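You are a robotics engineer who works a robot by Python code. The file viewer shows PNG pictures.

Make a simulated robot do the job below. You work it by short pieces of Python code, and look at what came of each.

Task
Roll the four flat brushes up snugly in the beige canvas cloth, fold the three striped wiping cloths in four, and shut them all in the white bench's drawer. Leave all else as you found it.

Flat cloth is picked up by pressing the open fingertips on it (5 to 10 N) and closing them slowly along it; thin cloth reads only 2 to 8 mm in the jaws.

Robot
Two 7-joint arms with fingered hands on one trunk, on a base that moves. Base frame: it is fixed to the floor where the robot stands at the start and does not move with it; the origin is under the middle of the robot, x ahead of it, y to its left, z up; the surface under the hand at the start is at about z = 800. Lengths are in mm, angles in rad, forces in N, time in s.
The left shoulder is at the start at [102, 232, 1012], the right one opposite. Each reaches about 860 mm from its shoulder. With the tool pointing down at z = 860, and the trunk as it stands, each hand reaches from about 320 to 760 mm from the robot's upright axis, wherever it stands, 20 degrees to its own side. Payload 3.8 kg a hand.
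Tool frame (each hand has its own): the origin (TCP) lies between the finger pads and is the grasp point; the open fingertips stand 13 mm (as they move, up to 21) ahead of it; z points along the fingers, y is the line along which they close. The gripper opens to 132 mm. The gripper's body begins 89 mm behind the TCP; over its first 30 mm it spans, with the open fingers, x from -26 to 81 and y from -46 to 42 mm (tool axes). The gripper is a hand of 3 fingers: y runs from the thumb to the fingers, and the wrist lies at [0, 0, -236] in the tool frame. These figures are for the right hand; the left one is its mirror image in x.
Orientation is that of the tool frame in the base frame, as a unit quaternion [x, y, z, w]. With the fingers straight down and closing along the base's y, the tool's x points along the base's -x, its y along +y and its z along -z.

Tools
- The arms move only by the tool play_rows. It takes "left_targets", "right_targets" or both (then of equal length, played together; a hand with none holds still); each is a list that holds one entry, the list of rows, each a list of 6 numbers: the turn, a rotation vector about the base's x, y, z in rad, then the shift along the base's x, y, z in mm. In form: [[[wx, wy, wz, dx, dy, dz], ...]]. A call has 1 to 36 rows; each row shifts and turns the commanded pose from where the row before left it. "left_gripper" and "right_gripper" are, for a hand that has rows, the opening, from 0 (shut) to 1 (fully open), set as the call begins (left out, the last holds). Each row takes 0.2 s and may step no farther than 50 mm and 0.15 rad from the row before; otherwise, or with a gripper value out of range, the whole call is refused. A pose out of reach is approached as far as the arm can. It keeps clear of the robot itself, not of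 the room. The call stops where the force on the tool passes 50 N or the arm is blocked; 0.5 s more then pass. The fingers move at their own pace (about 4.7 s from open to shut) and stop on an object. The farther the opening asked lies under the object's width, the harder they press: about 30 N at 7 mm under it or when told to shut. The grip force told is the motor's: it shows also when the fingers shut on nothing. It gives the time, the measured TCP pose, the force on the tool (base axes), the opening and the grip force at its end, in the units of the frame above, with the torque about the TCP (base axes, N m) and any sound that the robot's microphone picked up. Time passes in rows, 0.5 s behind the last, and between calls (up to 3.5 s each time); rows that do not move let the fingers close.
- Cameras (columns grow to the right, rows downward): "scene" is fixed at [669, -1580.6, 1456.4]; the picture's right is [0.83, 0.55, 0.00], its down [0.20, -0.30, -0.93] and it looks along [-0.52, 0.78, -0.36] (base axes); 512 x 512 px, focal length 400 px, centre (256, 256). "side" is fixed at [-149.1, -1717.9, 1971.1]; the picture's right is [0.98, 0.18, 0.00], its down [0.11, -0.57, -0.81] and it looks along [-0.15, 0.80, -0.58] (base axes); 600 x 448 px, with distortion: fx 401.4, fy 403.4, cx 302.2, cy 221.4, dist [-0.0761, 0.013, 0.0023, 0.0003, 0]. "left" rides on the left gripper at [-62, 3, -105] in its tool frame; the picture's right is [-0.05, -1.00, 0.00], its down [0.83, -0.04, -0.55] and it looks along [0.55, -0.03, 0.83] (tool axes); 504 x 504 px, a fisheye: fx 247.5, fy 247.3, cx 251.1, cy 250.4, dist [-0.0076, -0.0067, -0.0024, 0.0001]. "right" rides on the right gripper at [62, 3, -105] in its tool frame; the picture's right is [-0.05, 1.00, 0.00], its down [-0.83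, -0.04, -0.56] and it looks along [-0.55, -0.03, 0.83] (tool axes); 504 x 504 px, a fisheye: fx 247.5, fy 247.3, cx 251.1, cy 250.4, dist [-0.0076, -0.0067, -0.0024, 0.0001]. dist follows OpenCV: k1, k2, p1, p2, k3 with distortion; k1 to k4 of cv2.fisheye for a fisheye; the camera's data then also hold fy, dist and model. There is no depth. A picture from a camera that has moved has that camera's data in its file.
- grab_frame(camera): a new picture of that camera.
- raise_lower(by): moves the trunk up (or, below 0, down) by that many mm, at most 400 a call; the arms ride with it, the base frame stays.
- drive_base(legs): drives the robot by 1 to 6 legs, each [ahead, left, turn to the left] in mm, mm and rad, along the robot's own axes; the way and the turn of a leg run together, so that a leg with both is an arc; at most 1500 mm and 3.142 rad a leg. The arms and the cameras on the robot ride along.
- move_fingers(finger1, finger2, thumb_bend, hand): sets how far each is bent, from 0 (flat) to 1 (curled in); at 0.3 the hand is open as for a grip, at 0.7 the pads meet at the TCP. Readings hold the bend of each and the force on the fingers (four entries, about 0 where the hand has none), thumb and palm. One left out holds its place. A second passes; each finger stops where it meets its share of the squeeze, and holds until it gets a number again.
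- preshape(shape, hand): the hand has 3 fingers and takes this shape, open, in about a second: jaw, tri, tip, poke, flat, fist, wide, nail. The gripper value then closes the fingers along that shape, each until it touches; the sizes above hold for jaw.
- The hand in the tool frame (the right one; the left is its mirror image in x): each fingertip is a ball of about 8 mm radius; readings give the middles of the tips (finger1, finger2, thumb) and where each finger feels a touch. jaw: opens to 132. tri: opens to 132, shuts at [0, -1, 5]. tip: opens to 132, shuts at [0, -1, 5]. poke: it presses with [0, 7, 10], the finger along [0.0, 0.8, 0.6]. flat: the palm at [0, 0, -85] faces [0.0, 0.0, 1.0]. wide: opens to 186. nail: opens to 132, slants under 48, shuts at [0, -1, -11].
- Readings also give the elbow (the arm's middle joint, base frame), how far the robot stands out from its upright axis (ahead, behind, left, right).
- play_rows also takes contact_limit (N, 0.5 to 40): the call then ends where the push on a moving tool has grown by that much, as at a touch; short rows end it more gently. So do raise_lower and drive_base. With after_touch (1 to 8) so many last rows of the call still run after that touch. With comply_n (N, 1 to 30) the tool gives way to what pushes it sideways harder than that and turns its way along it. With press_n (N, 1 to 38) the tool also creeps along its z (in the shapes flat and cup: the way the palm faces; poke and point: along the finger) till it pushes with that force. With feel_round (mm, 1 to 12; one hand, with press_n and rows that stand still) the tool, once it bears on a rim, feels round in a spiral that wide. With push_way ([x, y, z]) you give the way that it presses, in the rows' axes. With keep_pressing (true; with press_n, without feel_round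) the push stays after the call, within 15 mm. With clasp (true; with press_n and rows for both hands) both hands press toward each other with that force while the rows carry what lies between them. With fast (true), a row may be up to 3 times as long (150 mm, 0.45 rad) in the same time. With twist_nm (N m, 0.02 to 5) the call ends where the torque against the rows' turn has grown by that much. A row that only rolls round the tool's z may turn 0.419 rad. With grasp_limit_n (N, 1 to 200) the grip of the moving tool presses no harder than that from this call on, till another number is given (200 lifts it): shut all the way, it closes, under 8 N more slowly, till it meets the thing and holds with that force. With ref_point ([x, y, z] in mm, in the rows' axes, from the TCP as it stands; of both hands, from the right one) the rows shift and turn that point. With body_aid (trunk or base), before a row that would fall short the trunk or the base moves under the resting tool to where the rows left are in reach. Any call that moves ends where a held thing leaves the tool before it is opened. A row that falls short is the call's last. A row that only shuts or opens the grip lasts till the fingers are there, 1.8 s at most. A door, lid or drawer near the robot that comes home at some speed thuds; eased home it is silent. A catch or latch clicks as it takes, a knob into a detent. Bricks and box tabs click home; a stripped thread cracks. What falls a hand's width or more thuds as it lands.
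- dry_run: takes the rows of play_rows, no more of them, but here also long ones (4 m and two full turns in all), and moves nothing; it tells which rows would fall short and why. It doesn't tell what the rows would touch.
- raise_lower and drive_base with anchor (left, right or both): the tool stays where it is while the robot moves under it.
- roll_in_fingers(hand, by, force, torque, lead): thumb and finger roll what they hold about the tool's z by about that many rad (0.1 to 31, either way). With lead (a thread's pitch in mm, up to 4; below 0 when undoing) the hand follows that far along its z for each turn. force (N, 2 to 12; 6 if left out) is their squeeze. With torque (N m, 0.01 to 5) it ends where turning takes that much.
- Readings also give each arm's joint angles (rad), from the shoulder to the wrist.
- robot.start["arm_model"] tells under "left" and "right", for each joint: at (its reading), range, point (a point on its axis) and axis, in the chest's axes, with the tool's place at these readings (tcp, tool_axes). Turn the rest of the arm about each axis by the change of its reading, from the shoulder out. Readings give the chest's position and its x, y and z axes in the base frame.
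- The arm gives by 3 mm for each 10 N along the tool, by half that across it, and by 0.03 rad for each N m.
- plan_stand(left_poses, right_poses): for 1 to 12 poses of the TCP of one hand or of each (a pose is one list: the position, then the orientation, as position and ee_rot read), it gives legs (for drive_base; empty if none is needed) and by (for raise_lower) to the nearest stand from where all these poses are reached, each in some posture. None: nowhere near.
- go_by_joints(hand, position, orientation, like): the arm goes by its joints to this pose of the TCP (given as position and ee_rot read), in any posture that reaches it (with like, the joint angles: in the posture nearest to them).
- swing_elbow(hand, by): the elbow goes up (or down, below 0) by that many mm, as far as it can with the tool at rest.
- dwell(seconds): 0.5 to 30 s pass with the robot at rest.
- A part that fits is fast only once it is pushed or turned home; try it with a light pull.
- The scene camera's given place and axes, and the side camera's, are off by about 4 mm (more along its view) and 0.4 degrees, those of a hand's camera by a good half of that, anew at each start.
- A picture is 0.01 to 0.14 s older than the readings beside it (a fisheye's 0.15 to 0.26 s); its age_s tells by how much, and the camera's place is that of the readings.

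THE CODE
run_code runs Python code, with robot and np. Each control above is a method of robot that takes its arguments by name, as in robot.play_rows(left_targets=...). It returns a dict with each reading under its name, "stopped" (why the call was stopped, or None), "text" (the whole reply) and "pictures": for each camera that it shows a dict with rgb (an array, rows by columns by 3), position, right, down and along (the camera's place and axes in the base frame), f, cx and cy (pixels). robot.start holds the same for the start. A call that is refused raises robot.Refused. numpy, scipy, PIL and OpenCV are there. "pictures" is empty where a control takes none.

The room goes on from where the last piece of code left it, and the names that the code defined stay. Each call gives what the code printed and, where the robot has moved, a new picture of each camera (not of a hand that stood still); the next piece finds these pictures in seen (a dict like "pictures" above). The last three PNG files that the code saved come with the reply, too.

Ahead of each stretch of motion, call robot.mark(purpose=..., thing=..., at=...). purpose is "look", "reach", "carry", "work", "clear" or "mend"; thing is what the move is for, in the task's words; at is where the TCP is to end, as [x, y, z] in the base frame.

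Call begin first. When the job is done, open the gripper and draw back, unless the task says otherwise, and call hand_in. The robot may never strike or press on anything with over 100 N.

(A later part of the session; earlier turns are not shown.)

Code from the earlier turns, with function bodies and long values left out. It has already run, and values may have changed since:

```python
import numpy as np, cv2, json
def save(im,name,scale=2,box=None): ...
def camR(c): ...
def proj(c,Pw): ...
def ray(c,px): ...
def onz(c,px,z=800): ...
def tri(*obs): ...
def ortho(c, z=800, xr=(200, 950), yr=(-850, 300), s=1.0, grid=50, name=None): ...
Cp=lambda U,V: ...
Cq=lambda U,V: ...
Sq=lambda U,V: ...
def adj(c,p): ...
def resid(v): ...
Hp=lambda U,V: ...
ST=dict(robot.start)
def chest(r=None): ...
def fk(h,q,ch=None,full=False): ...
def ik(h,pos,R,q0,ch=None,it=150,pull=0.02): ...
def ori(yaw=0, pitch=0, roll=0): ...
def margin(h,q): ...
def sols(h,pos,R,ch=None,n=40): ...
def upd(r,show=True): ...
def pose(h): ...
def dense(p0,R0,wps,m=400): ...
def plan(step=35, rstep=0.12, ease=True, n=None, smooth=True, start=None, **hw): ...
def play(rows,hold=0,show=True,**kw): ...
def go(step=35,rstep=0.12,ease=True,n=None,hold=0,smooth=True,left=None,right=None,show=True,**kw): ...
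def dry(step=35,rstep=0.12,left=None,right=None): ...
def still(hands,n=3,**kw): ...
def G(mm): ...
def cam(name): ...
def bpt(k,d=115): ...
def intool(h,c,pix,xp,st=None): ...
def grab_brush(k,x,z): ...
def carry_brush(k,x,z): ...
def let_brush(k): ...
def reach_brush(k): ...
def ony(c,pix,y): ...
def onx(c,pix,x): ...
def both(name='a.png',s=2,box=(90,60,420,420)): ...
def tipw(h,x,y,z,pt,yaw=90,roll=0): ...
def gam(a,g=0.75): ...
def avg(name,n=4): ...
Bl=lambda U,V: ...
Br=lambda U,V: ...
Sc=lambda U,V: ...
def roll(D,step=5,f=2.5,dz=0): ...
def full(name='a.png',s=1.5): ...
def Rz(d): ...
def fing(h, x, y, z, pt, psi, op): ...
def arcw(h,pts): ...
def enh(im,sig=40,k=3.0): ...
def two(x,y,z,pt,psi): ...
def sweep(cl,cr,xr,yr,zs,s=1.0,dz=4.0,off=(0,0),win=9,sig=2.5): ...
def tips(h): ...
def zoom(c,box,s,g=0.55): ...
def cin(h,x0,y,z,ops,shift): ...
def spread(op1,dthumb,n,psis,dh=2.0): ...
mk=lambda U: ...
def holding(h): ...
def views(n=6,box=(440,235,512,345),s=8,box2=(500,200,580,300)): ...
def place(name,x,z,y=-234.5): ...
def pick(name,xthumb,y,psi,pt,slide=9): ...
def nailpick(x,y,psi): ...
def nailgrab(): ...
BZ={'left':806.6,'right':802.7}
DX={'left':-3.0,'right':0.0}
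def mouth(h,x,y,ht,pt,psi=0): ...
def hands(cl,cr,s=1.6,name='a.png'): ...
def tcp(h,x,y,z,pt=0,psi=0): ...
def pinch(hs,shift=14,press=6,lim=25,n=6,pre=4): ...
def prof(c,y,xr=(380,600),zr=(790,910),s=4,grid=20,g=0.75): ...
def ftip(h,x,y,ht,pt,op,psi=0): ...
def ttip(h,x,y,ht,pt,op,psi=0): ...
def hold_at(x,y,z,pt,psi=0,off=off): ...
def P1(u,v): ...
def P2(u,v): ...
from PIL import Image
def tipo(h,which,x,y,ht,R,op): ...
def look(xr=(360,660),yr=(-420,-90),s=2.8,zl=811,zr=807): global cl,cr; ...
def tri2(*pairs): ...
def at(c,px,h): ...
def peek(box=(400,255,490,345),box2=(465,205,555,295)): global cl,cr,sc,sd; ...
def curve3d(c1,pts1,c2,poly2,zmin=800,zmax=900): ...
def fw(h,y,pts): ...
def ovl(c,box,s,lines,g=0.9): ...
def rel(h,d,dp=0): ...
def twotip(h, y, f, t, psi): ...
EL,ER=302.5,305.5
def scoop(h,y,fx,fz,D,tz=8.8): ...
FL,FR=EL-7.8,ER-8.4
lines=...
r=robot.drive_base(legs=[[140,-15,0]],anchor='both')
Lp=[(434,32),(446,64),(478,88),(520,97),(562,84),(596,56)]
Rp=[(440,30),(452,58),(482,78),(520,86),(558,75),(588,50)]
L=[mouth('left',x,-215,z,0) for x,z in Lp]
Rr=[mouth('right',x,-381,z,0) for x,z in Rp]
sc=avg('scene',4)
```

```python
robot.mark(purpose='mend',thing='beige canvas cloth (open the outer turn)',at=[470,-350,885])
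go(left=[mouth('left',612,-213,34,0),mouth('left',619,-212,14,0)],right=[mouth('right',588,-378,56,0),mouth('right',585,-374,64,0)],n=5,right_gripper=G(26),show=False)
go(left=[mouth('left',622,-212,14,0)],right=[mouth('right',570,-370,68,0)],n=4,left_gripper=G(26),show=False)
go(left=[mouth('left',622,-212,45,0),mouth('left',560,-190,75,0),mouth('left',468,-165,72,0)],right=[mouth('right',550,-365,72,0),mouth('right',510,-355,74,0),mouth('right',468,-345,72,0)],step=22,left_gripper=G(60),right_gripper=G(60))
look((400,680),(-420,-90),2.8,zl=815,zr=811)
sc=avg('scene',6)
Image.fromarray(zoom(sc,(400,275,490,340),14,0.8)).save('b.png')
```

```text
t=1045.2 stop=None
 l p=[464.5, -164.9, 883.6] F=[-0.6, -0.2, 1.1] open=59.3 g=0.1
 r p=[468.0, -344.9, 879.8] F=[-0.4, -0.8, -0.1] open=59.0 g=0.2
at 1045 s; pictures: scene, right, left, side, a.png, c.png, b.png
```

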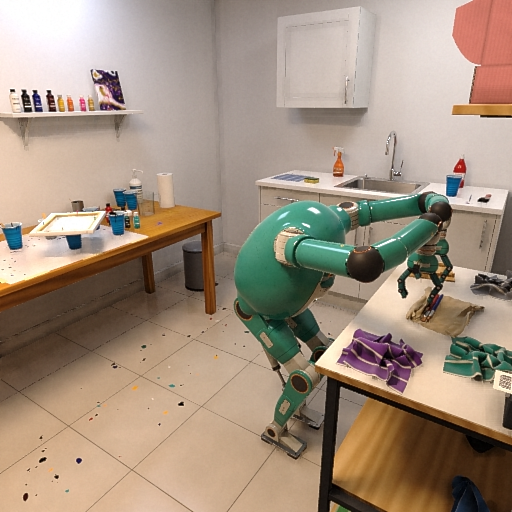

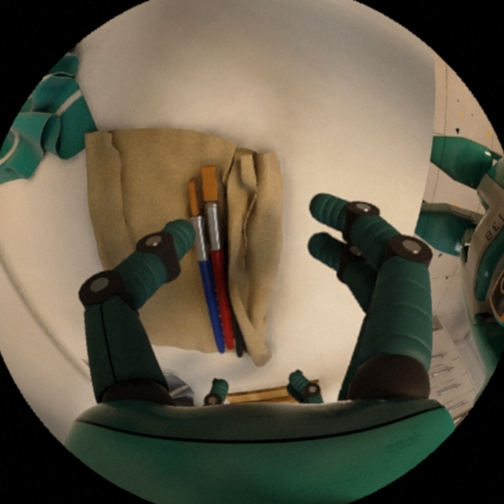

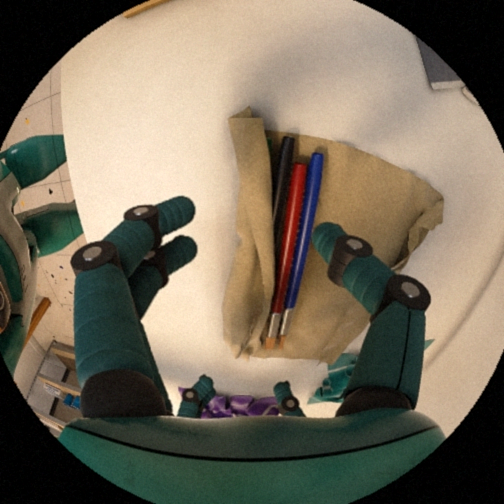

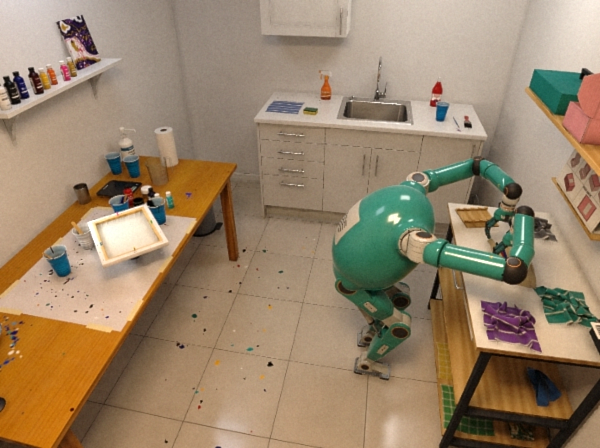

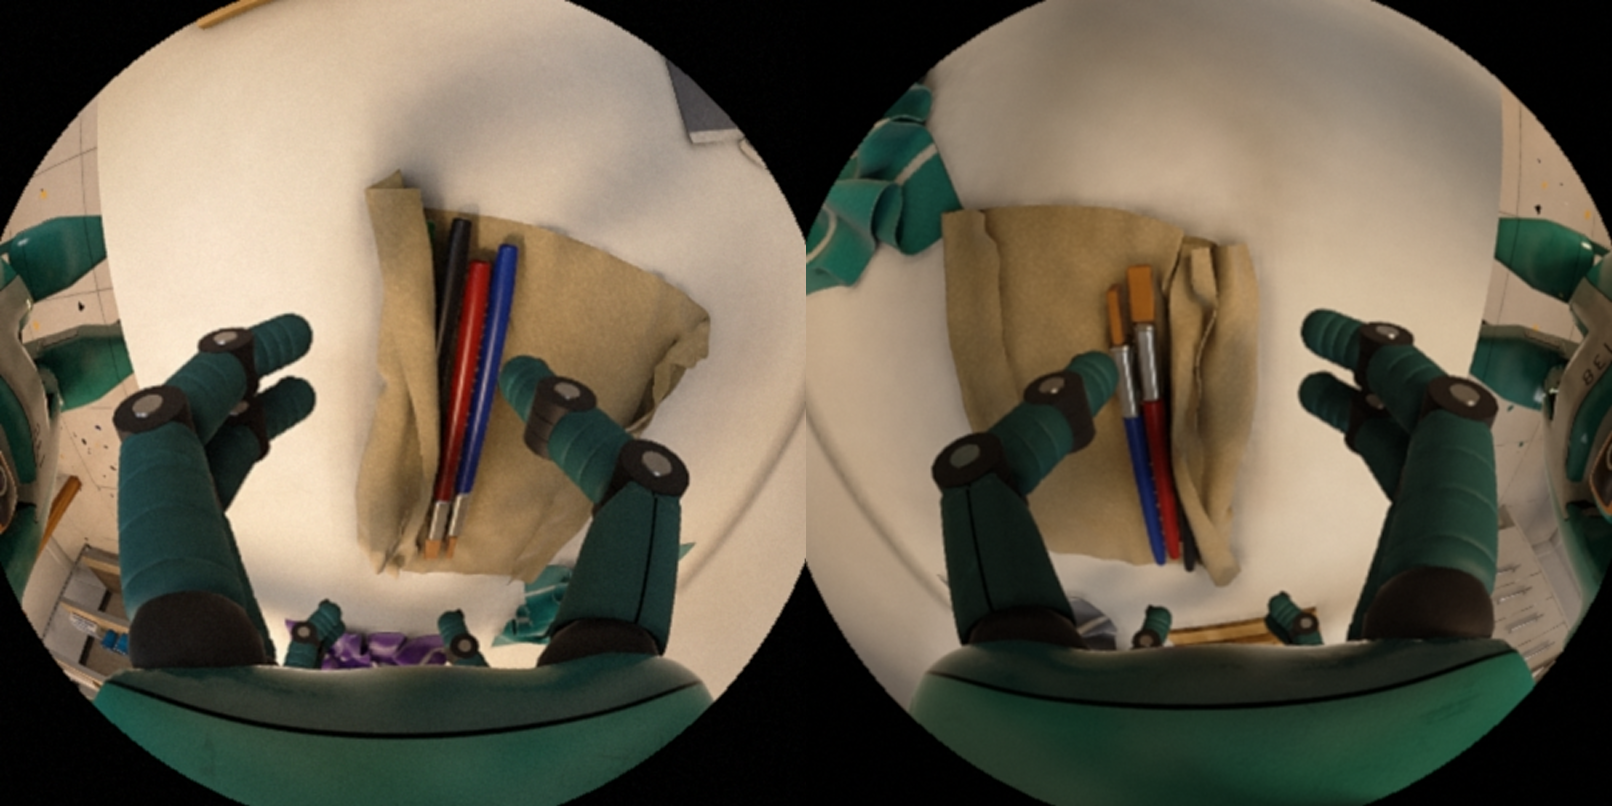

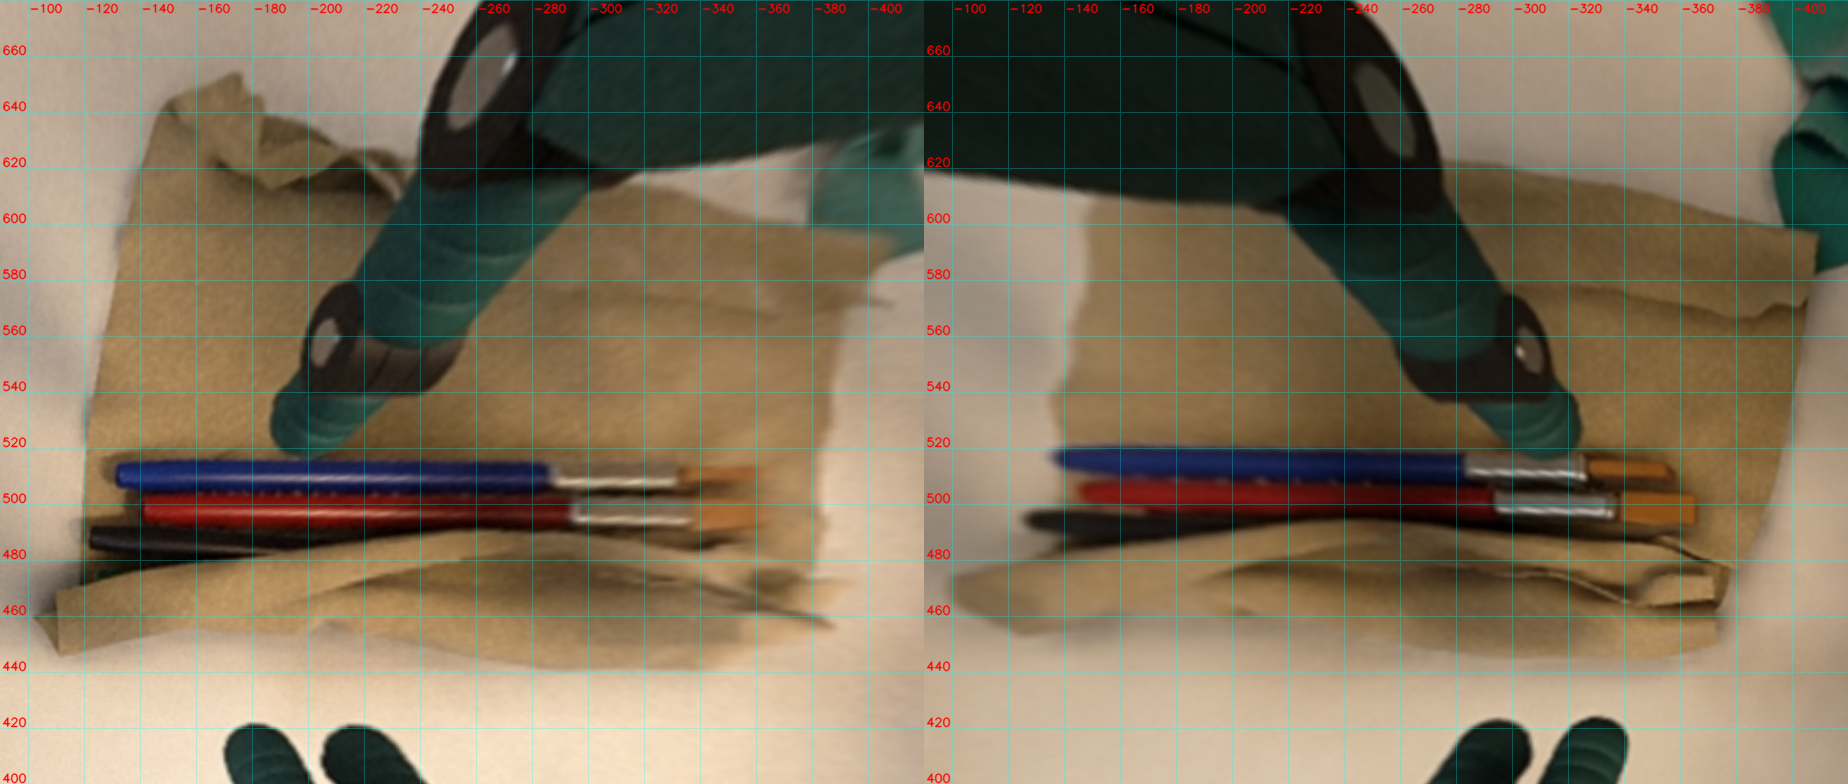

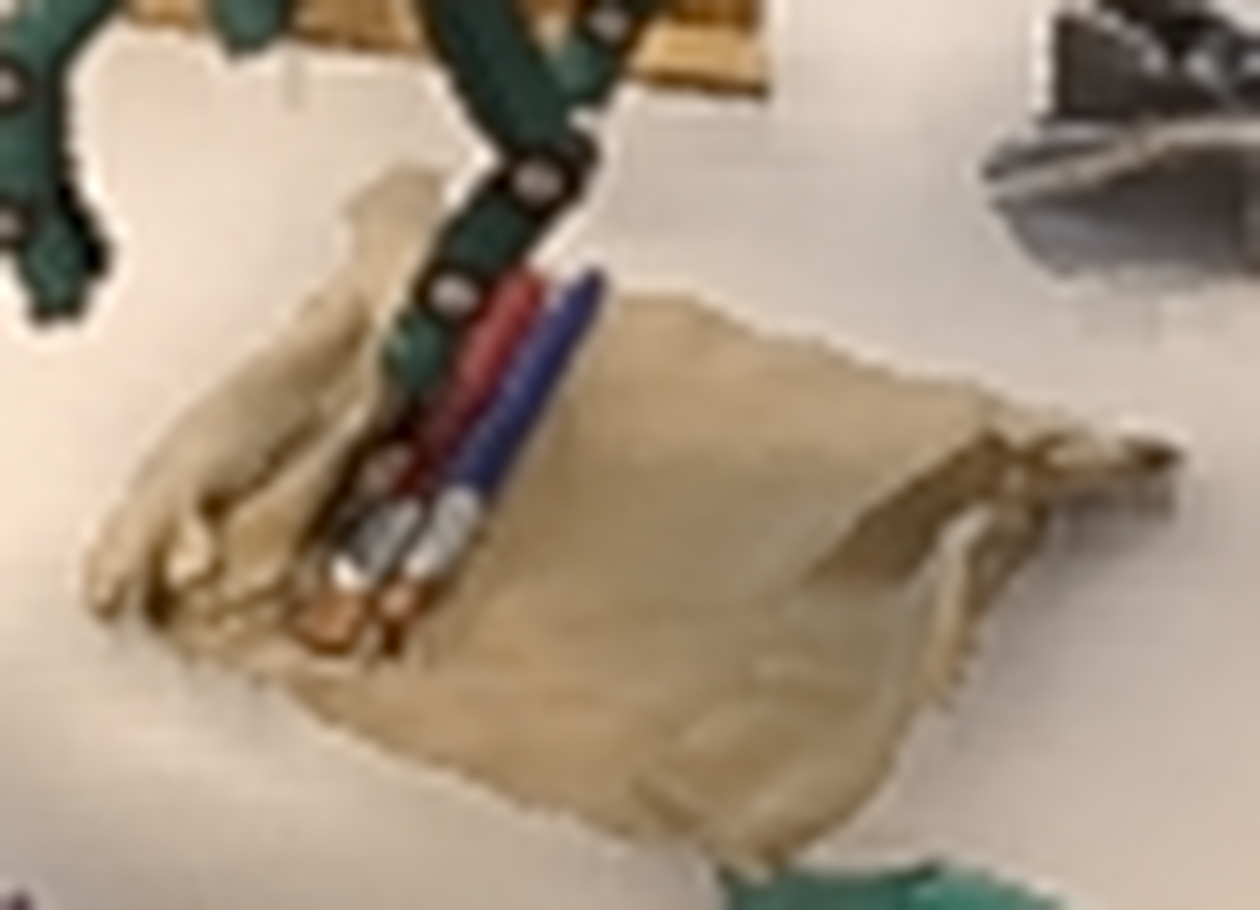

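```python
cl=avg('left',10); cr=avg('right',10)
a=zoom(cl,(205,95,325,375),5.5,0.7); b=zoom(cr,(180,130,300,380),6.16,0.7)
h=min(len(a),len(b))
Image.fromarray(np.hstack([a[:h],b[:h]])).save('a.png')
sd=avg('side',8); sc=avg('scene',10)
Image.fromarray(np.hstack([zoom(sc,(402,283,447,328),21,0.7),zoom(sd,(480,235,530,285),18.9,0.7)[:945]])).save('b.png')
```

```text
at 1045 s; pictures: a.png, b.png
```

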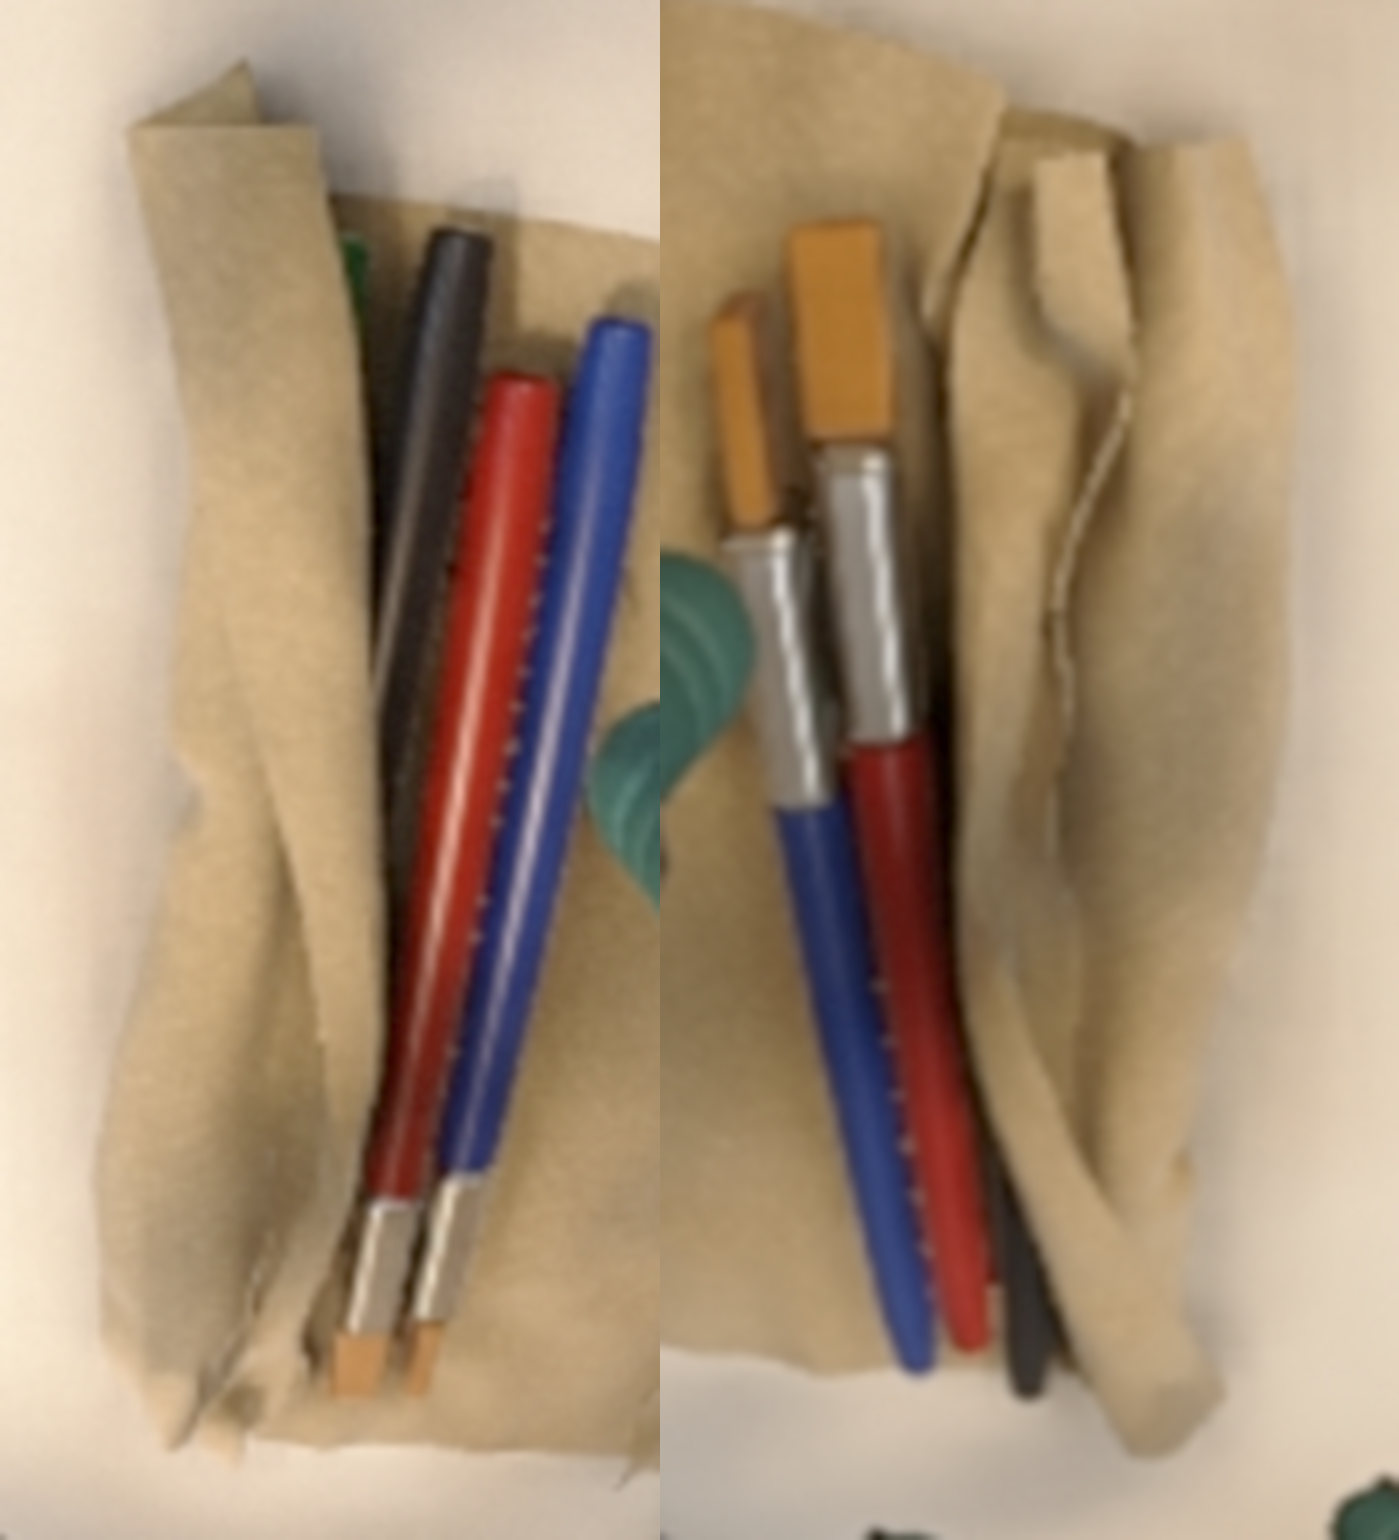

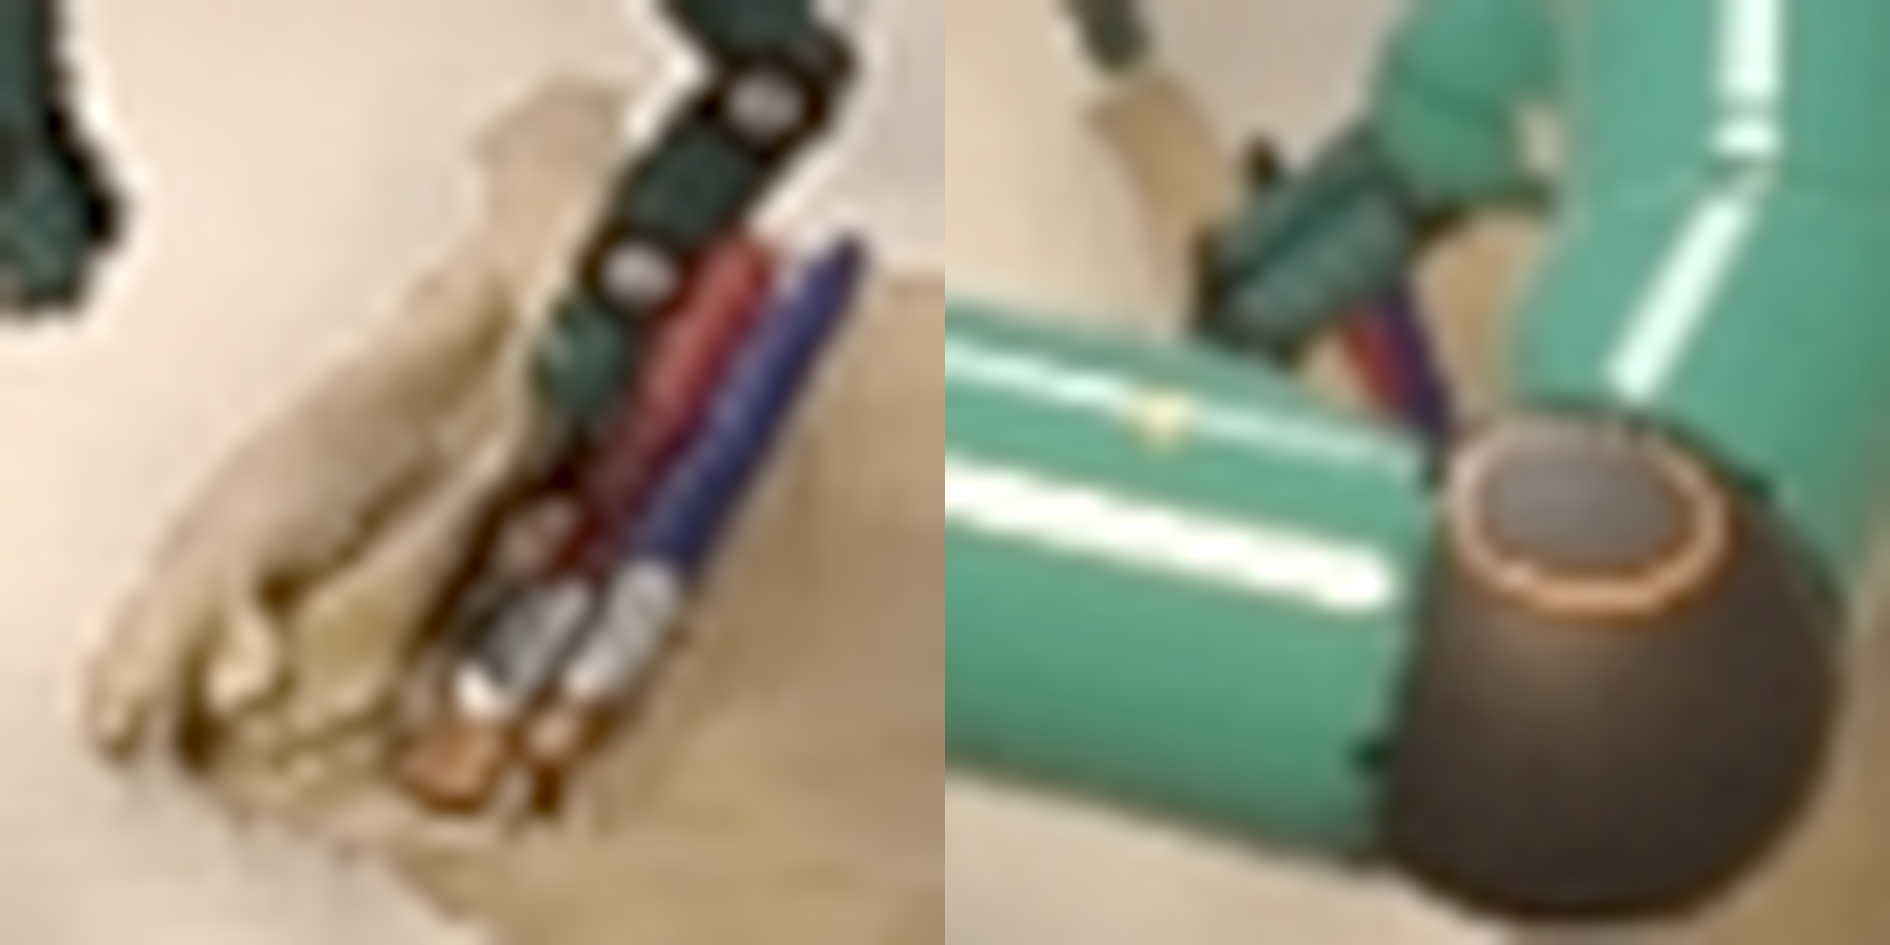

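```python
P_=lambda x,y:(205+x/5.5,95+y/5.5); Q_=lambda x,y:(180+(x-660)/6.16,130+y/6.16)
for n,a,b in [('L-end near top',P_(130,128),Q_(1225,1390)),('L-end far top',P_(318,128),Q_(1140,1450)),('L-end tip',P_(243,62),Q_(1180,1440)),
              ('R crest end',P_(235,1458),Q_(1070,155)),('R near corner',P_(175,1445),Q_(1245,138)),('notch',P_(178,750),Q_(1190,1165)),
              ('cross',P_(250,690),Q_(1120,1215)),('red tip',P_(392,1395),Q_(835,222)),('blue butt',P_(622,320),Q_(918,1370)),('red butt',P_(530,375),Q_(968,1350)),('black butt',P_(465,232),Q_(1025,1395))]:
    print(n,tri2((cl,a),(cr,b)))
```

```text
L-end near top (array([ 450.4, -111.9,  802.1]), [1.5, 1.5])
L-end far top (array([ 471.6, -110.2,  815.9]), [0.7, 0.7])
L-end tip (array([ 462.6, -102.4,  809.2]), [0.4, 0.4])
R crest end (array([ 472. , -373.6,  821.4]), [2.4, 2.4])
R near corner (array([ 455.7, -374.1,  818.6]), [5.1, 5.1])
notch (array([ 458.8, -200.4,  809.4]), [0.5, 0.5])
cross (array([ 470.2, -189.2,  811.2]), [1.8, 1.8])
red tip (array([ 504. , -364.3,  808.3]), [5.8, 5.8])
blue butt (array([ 515.8, -132.3,  807.6]), [1.0, 1.0])
red butt (array([ 504.1, -141.2,  808.3]), [1.1, 1.1])
black butt (array([ 493.7, -122.7,  808.2]), [1.3, 1.3])
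at 1045 s; pictures: none, as the robot has not moved
```

```python
edge_px=[Q_(1130,390),Q_(1095,480),Q_(1062,600),Q_(1065,720),Q_(1050,800),Q_(1000,960),Q_(1060,1100),Q_(1120,1215)]
ls=[]
cols=[(255,0,0),(0,255,0),(0,0,255),(255,0,255)]
for z,col in zip((813,821,829,837),cols):
    pts=np.array([onz(cr,p,z)[:3] for p in edge_px]); print(z,pts[:,:2].round(0).tolist()); ls.append((pts,col))
ref=[np.array([[500.5,-365,806],[500.5,-338,806]]),np.array([[513,-356,807],[512,-328,807],[512,-283,809],[515.8,-132,807.6]])]
ls+= [(p,(0,255,255)) for p in ref]
im1=ovl(sc,(402,283,447,328),21,ls,0.7); im0=zoom(sc,(402,283,447,328),21,0.7)
Image.fromarray(np.hstack([im0,im1])).save('b.png')
```

```text
813 [[464.0, -343.0], [469.0, -331.0], [474.0, -315.0], [475.0, -297.0], [478.0, -283.0], [487.0, -254.0], [481.0, -223.0], [472.0, -191.0]]
821 [[464.0, -346.0], [469.0, -335.0], [474.0, -319.0], [474.0, -302.0], [477.0, -289.0], [486.0, -261.0], [480.0, -231.0], [472.0, -202.0]]
829 [[464.0, -349.0], [469.0, -338.0], [473.0, -323.0], [474.0, -307.0], [477.0, -295.0], [485.0, -268.0], [479.0, -240.0], [471.0, -212.0]]
837 [[464.0, -352.0], [468.0, -342.0], [473.0, -328.0], [473.0, -312.0], [476.0, -301.0], [484.0, -275.0], [478.0, -248.0], [471.0, -222.0]]
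at 1045 s; pictures: b.png
```

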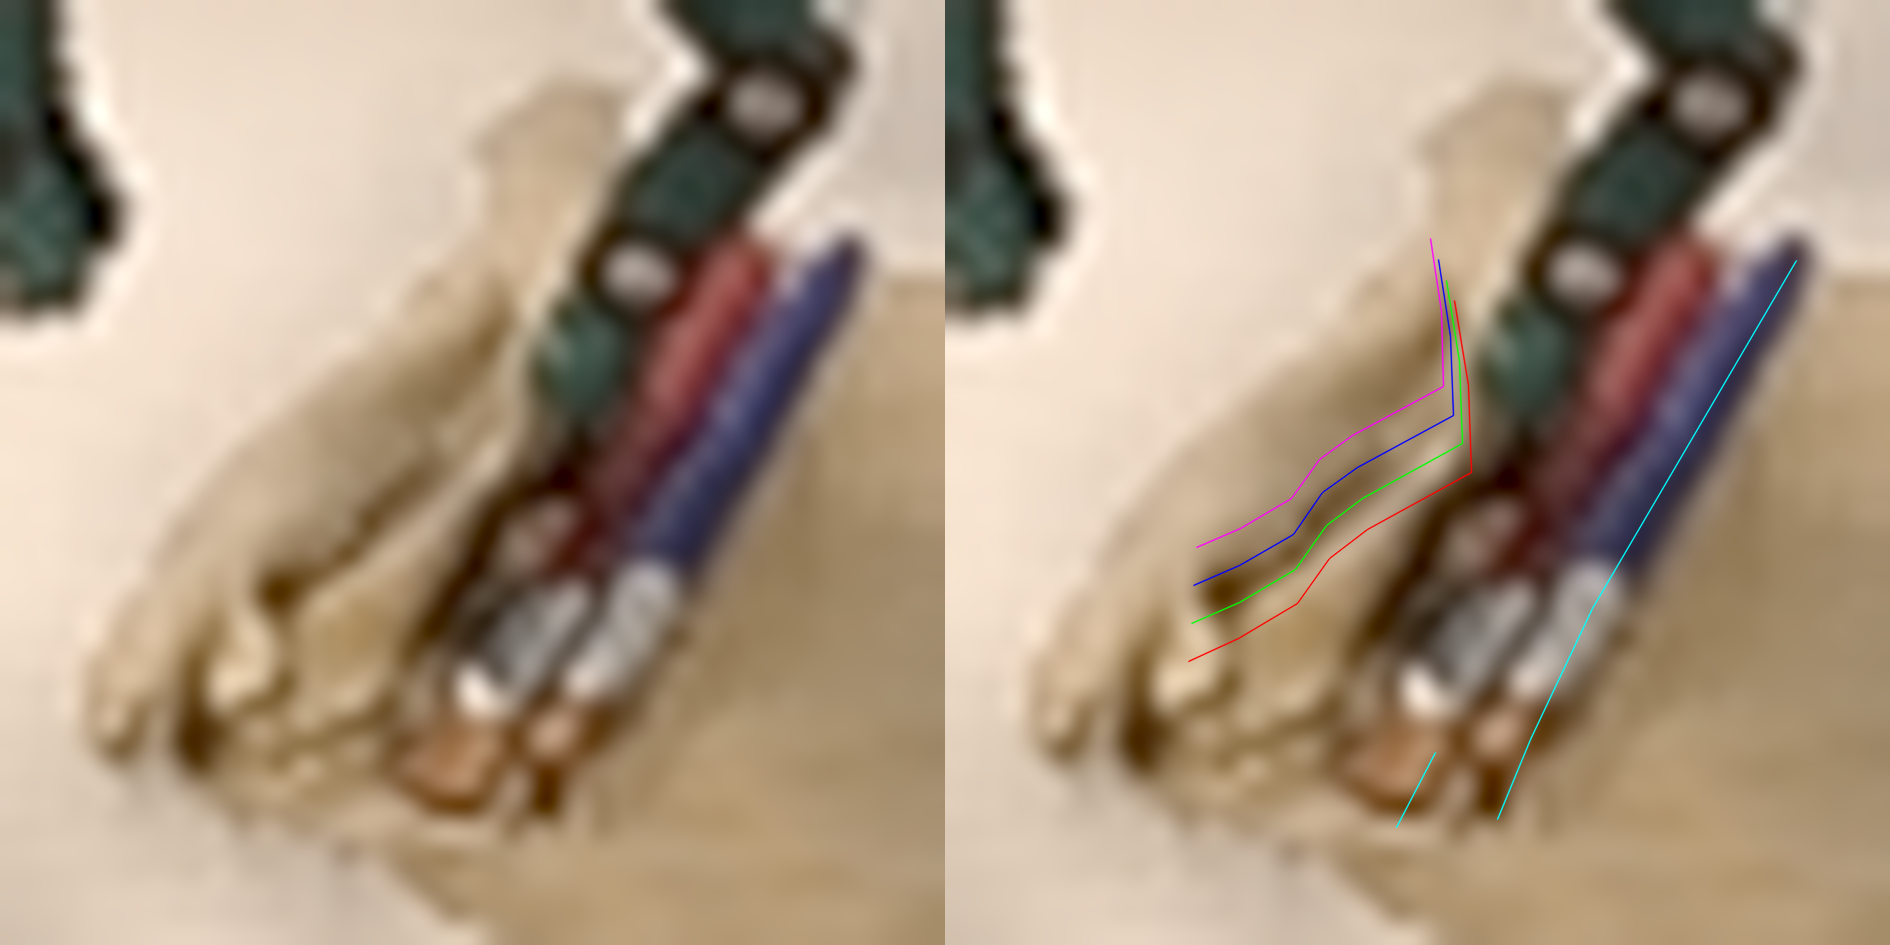

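```python
robot.mark(purpose='mend',thing='beige canvas cloth (inner flap over all four brushes)',at=[503,-305,826])
Lq,oL=twotip('left',-180,(475,27),(529,15),0); Rq,oR=twotip('right',-305,(481,26),(527,15),0); print(oL,oR)
up=lambda P,d:(P[0]+[0,0,d],P[1])
print(dry(left=[Lq,twotip('left',-180,(512,23),(529,14),0)[0]],right=[Rq,twotip('right',-305,(510,22),(527,14),0)[0]]))
go(left=[up(Lq,22),Lq],right=[up(Rq,22),Rq],n=9,left_gripper=G(oL),right_gripper=G(oR))
for h in ('left','right'): print(tips(h).round(1).tolist(),ST[h+'_force'])
look((420,580),(-400,-90),2.9,zl=819,zr=815)
```

```text
38.51726674375732 30.49693436154187
7 rows: every row is in reach
left fingertips at the last pose, as now bent (base frame): [[486.0, -167.0, 844.0], [484.0, -191.0, 843.0], [552.0, -180.0, 806.0]]
right fingertips at the last pose, as now bent (base frame): [[485.0, -317.0, 837.0], [484.0, -293.0, 838.0], [553.0, -305.0, 803.0]]
None
t=1047.5 stop=None
 l p=[500.5, -180.1, 832.4] F=[-0.5, 0.1, 1.2] open=38.1 g=0.1
 r p=[504.9, -305.5, 827.8] F=[-0.4, -0.8, 0.1] open=29.8 g=0.1
[[472.8, -167.5, 833.2], [473.1, -192.5, 834.1], [527.4, -180.3, 822.0]] [-0.5, 0.1, 1.2]
[[481.0, -317.8, 827.9], [481.8, -294.3, 828.6], [527.8, -305.7, 818.4]] [-0.4, -0.8, 0.1]
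at 1047 s; pictures: scene, right, left, side, a.png, c.png
```

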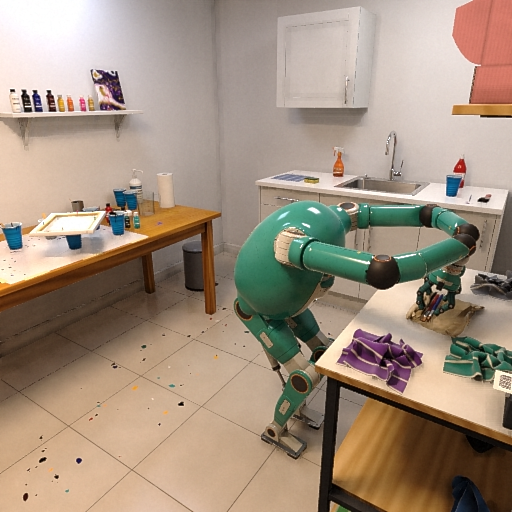

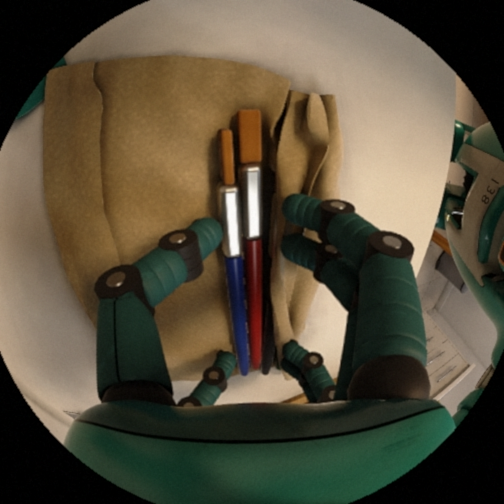

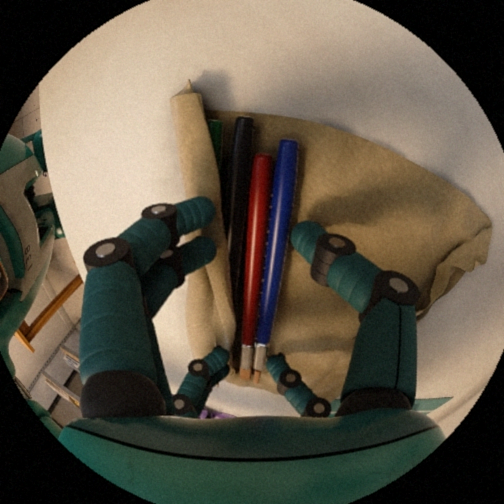

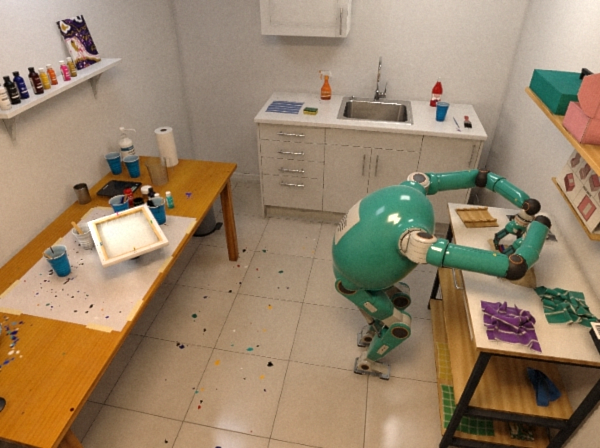

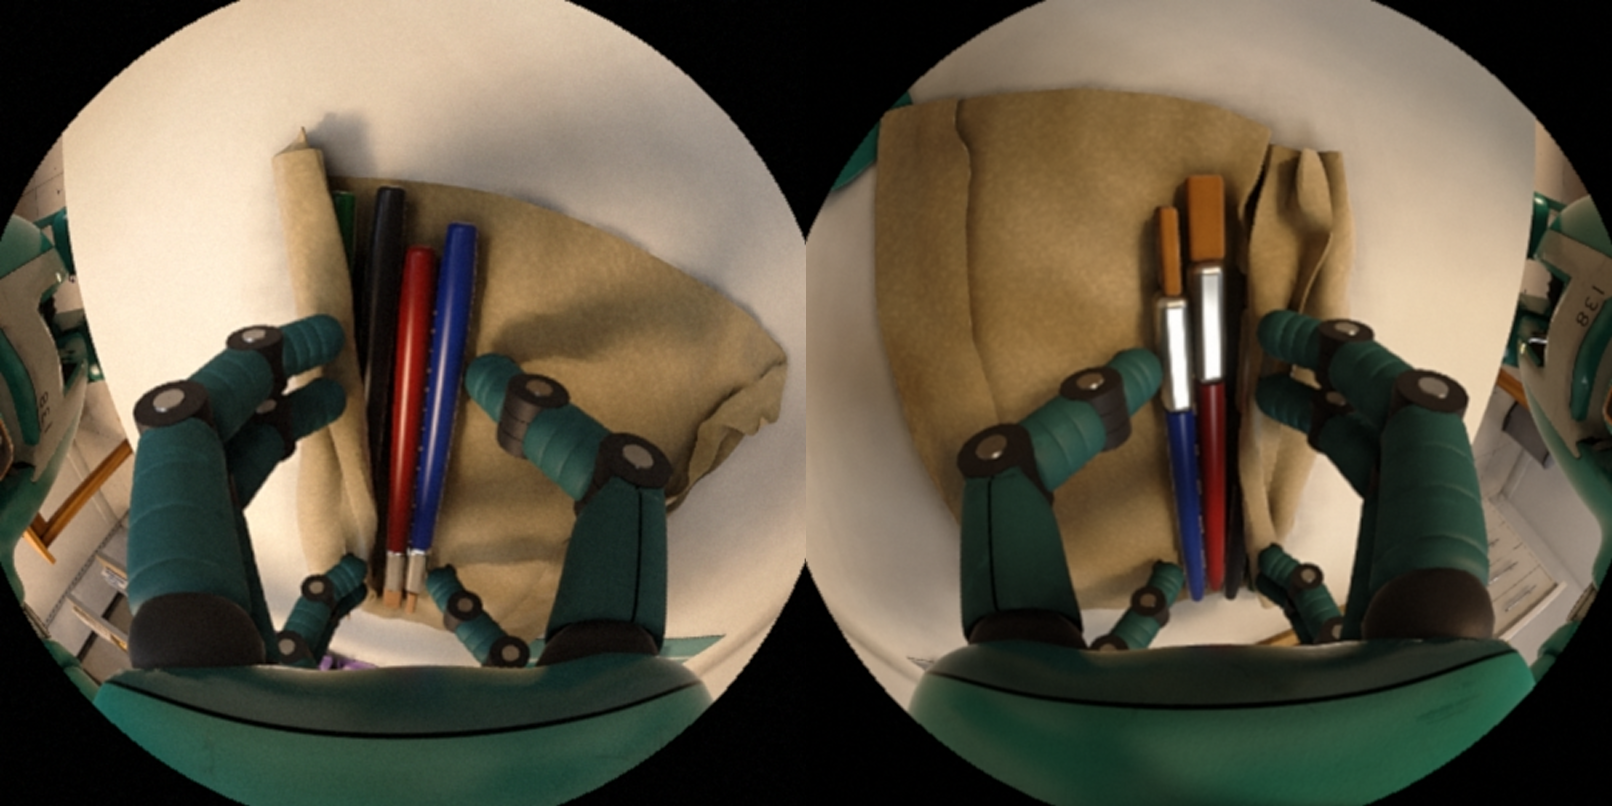

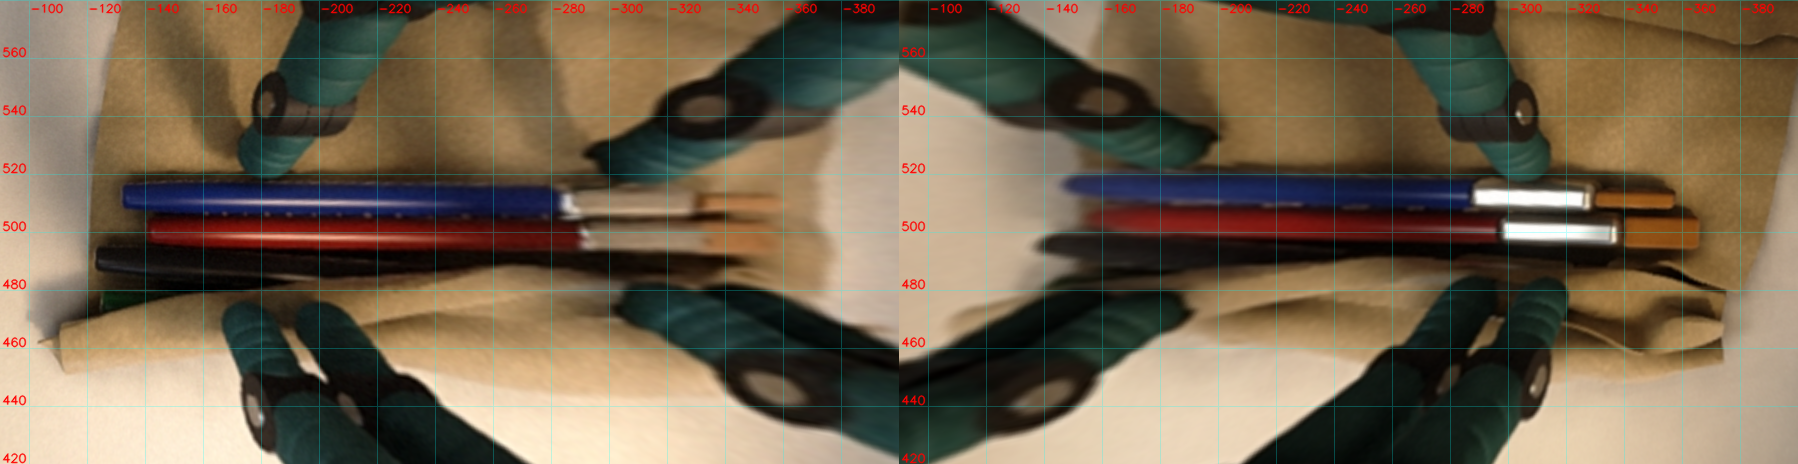

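```python
import inspect
look()
peek()
for h in ('left','right'): print(h,tips(h).round(1).tolist(),holding(h))
print(EL,ER,FL,FR,BZ,DX)
print(robot.start.keys())
```

```text
left [[472.8, -167.5, 833.2], [473.1, -192.5, 834.1], [527.4, -180.3, 822.0]] 55.7
right [[481.0, -317.8, 827.9], [481.8, -294.3, 828.6], [527.8, -305.7, 818.4]] 47.4
302.5 305.5 294.7 297.1 {'left': 806.6, 'right': 802.7} {'left': -3.0, 'right': 0.0}
dict_keys(['stopped', 'text', 'clock', 'left_position', 'left_ee_rot', 'left_force', 'left_wrist_torque', 'left_opening', 'left_grasp_force', 'left_shape', 'left_bend', 'left_finger forces', 'left_fingertips', 'left_joint angles', 'left_elbow', 'right_position', 'right_ee_rot', 'right_force', 'right_wrist_torque', 'right_opening', 'right_grasp_force', 'right_shape', 'right_bend', 'right_finger forces', 'right_fingertips', 'right_joint angles', 'right_elbow', 'trunk travel left (down, up)', 'robot x, y, heading', 'stands out', 'chest position', 'chest axes', 'pictures', 'arm_model'])
at 1047 s; pictures: c.png, a.png, b.png
```

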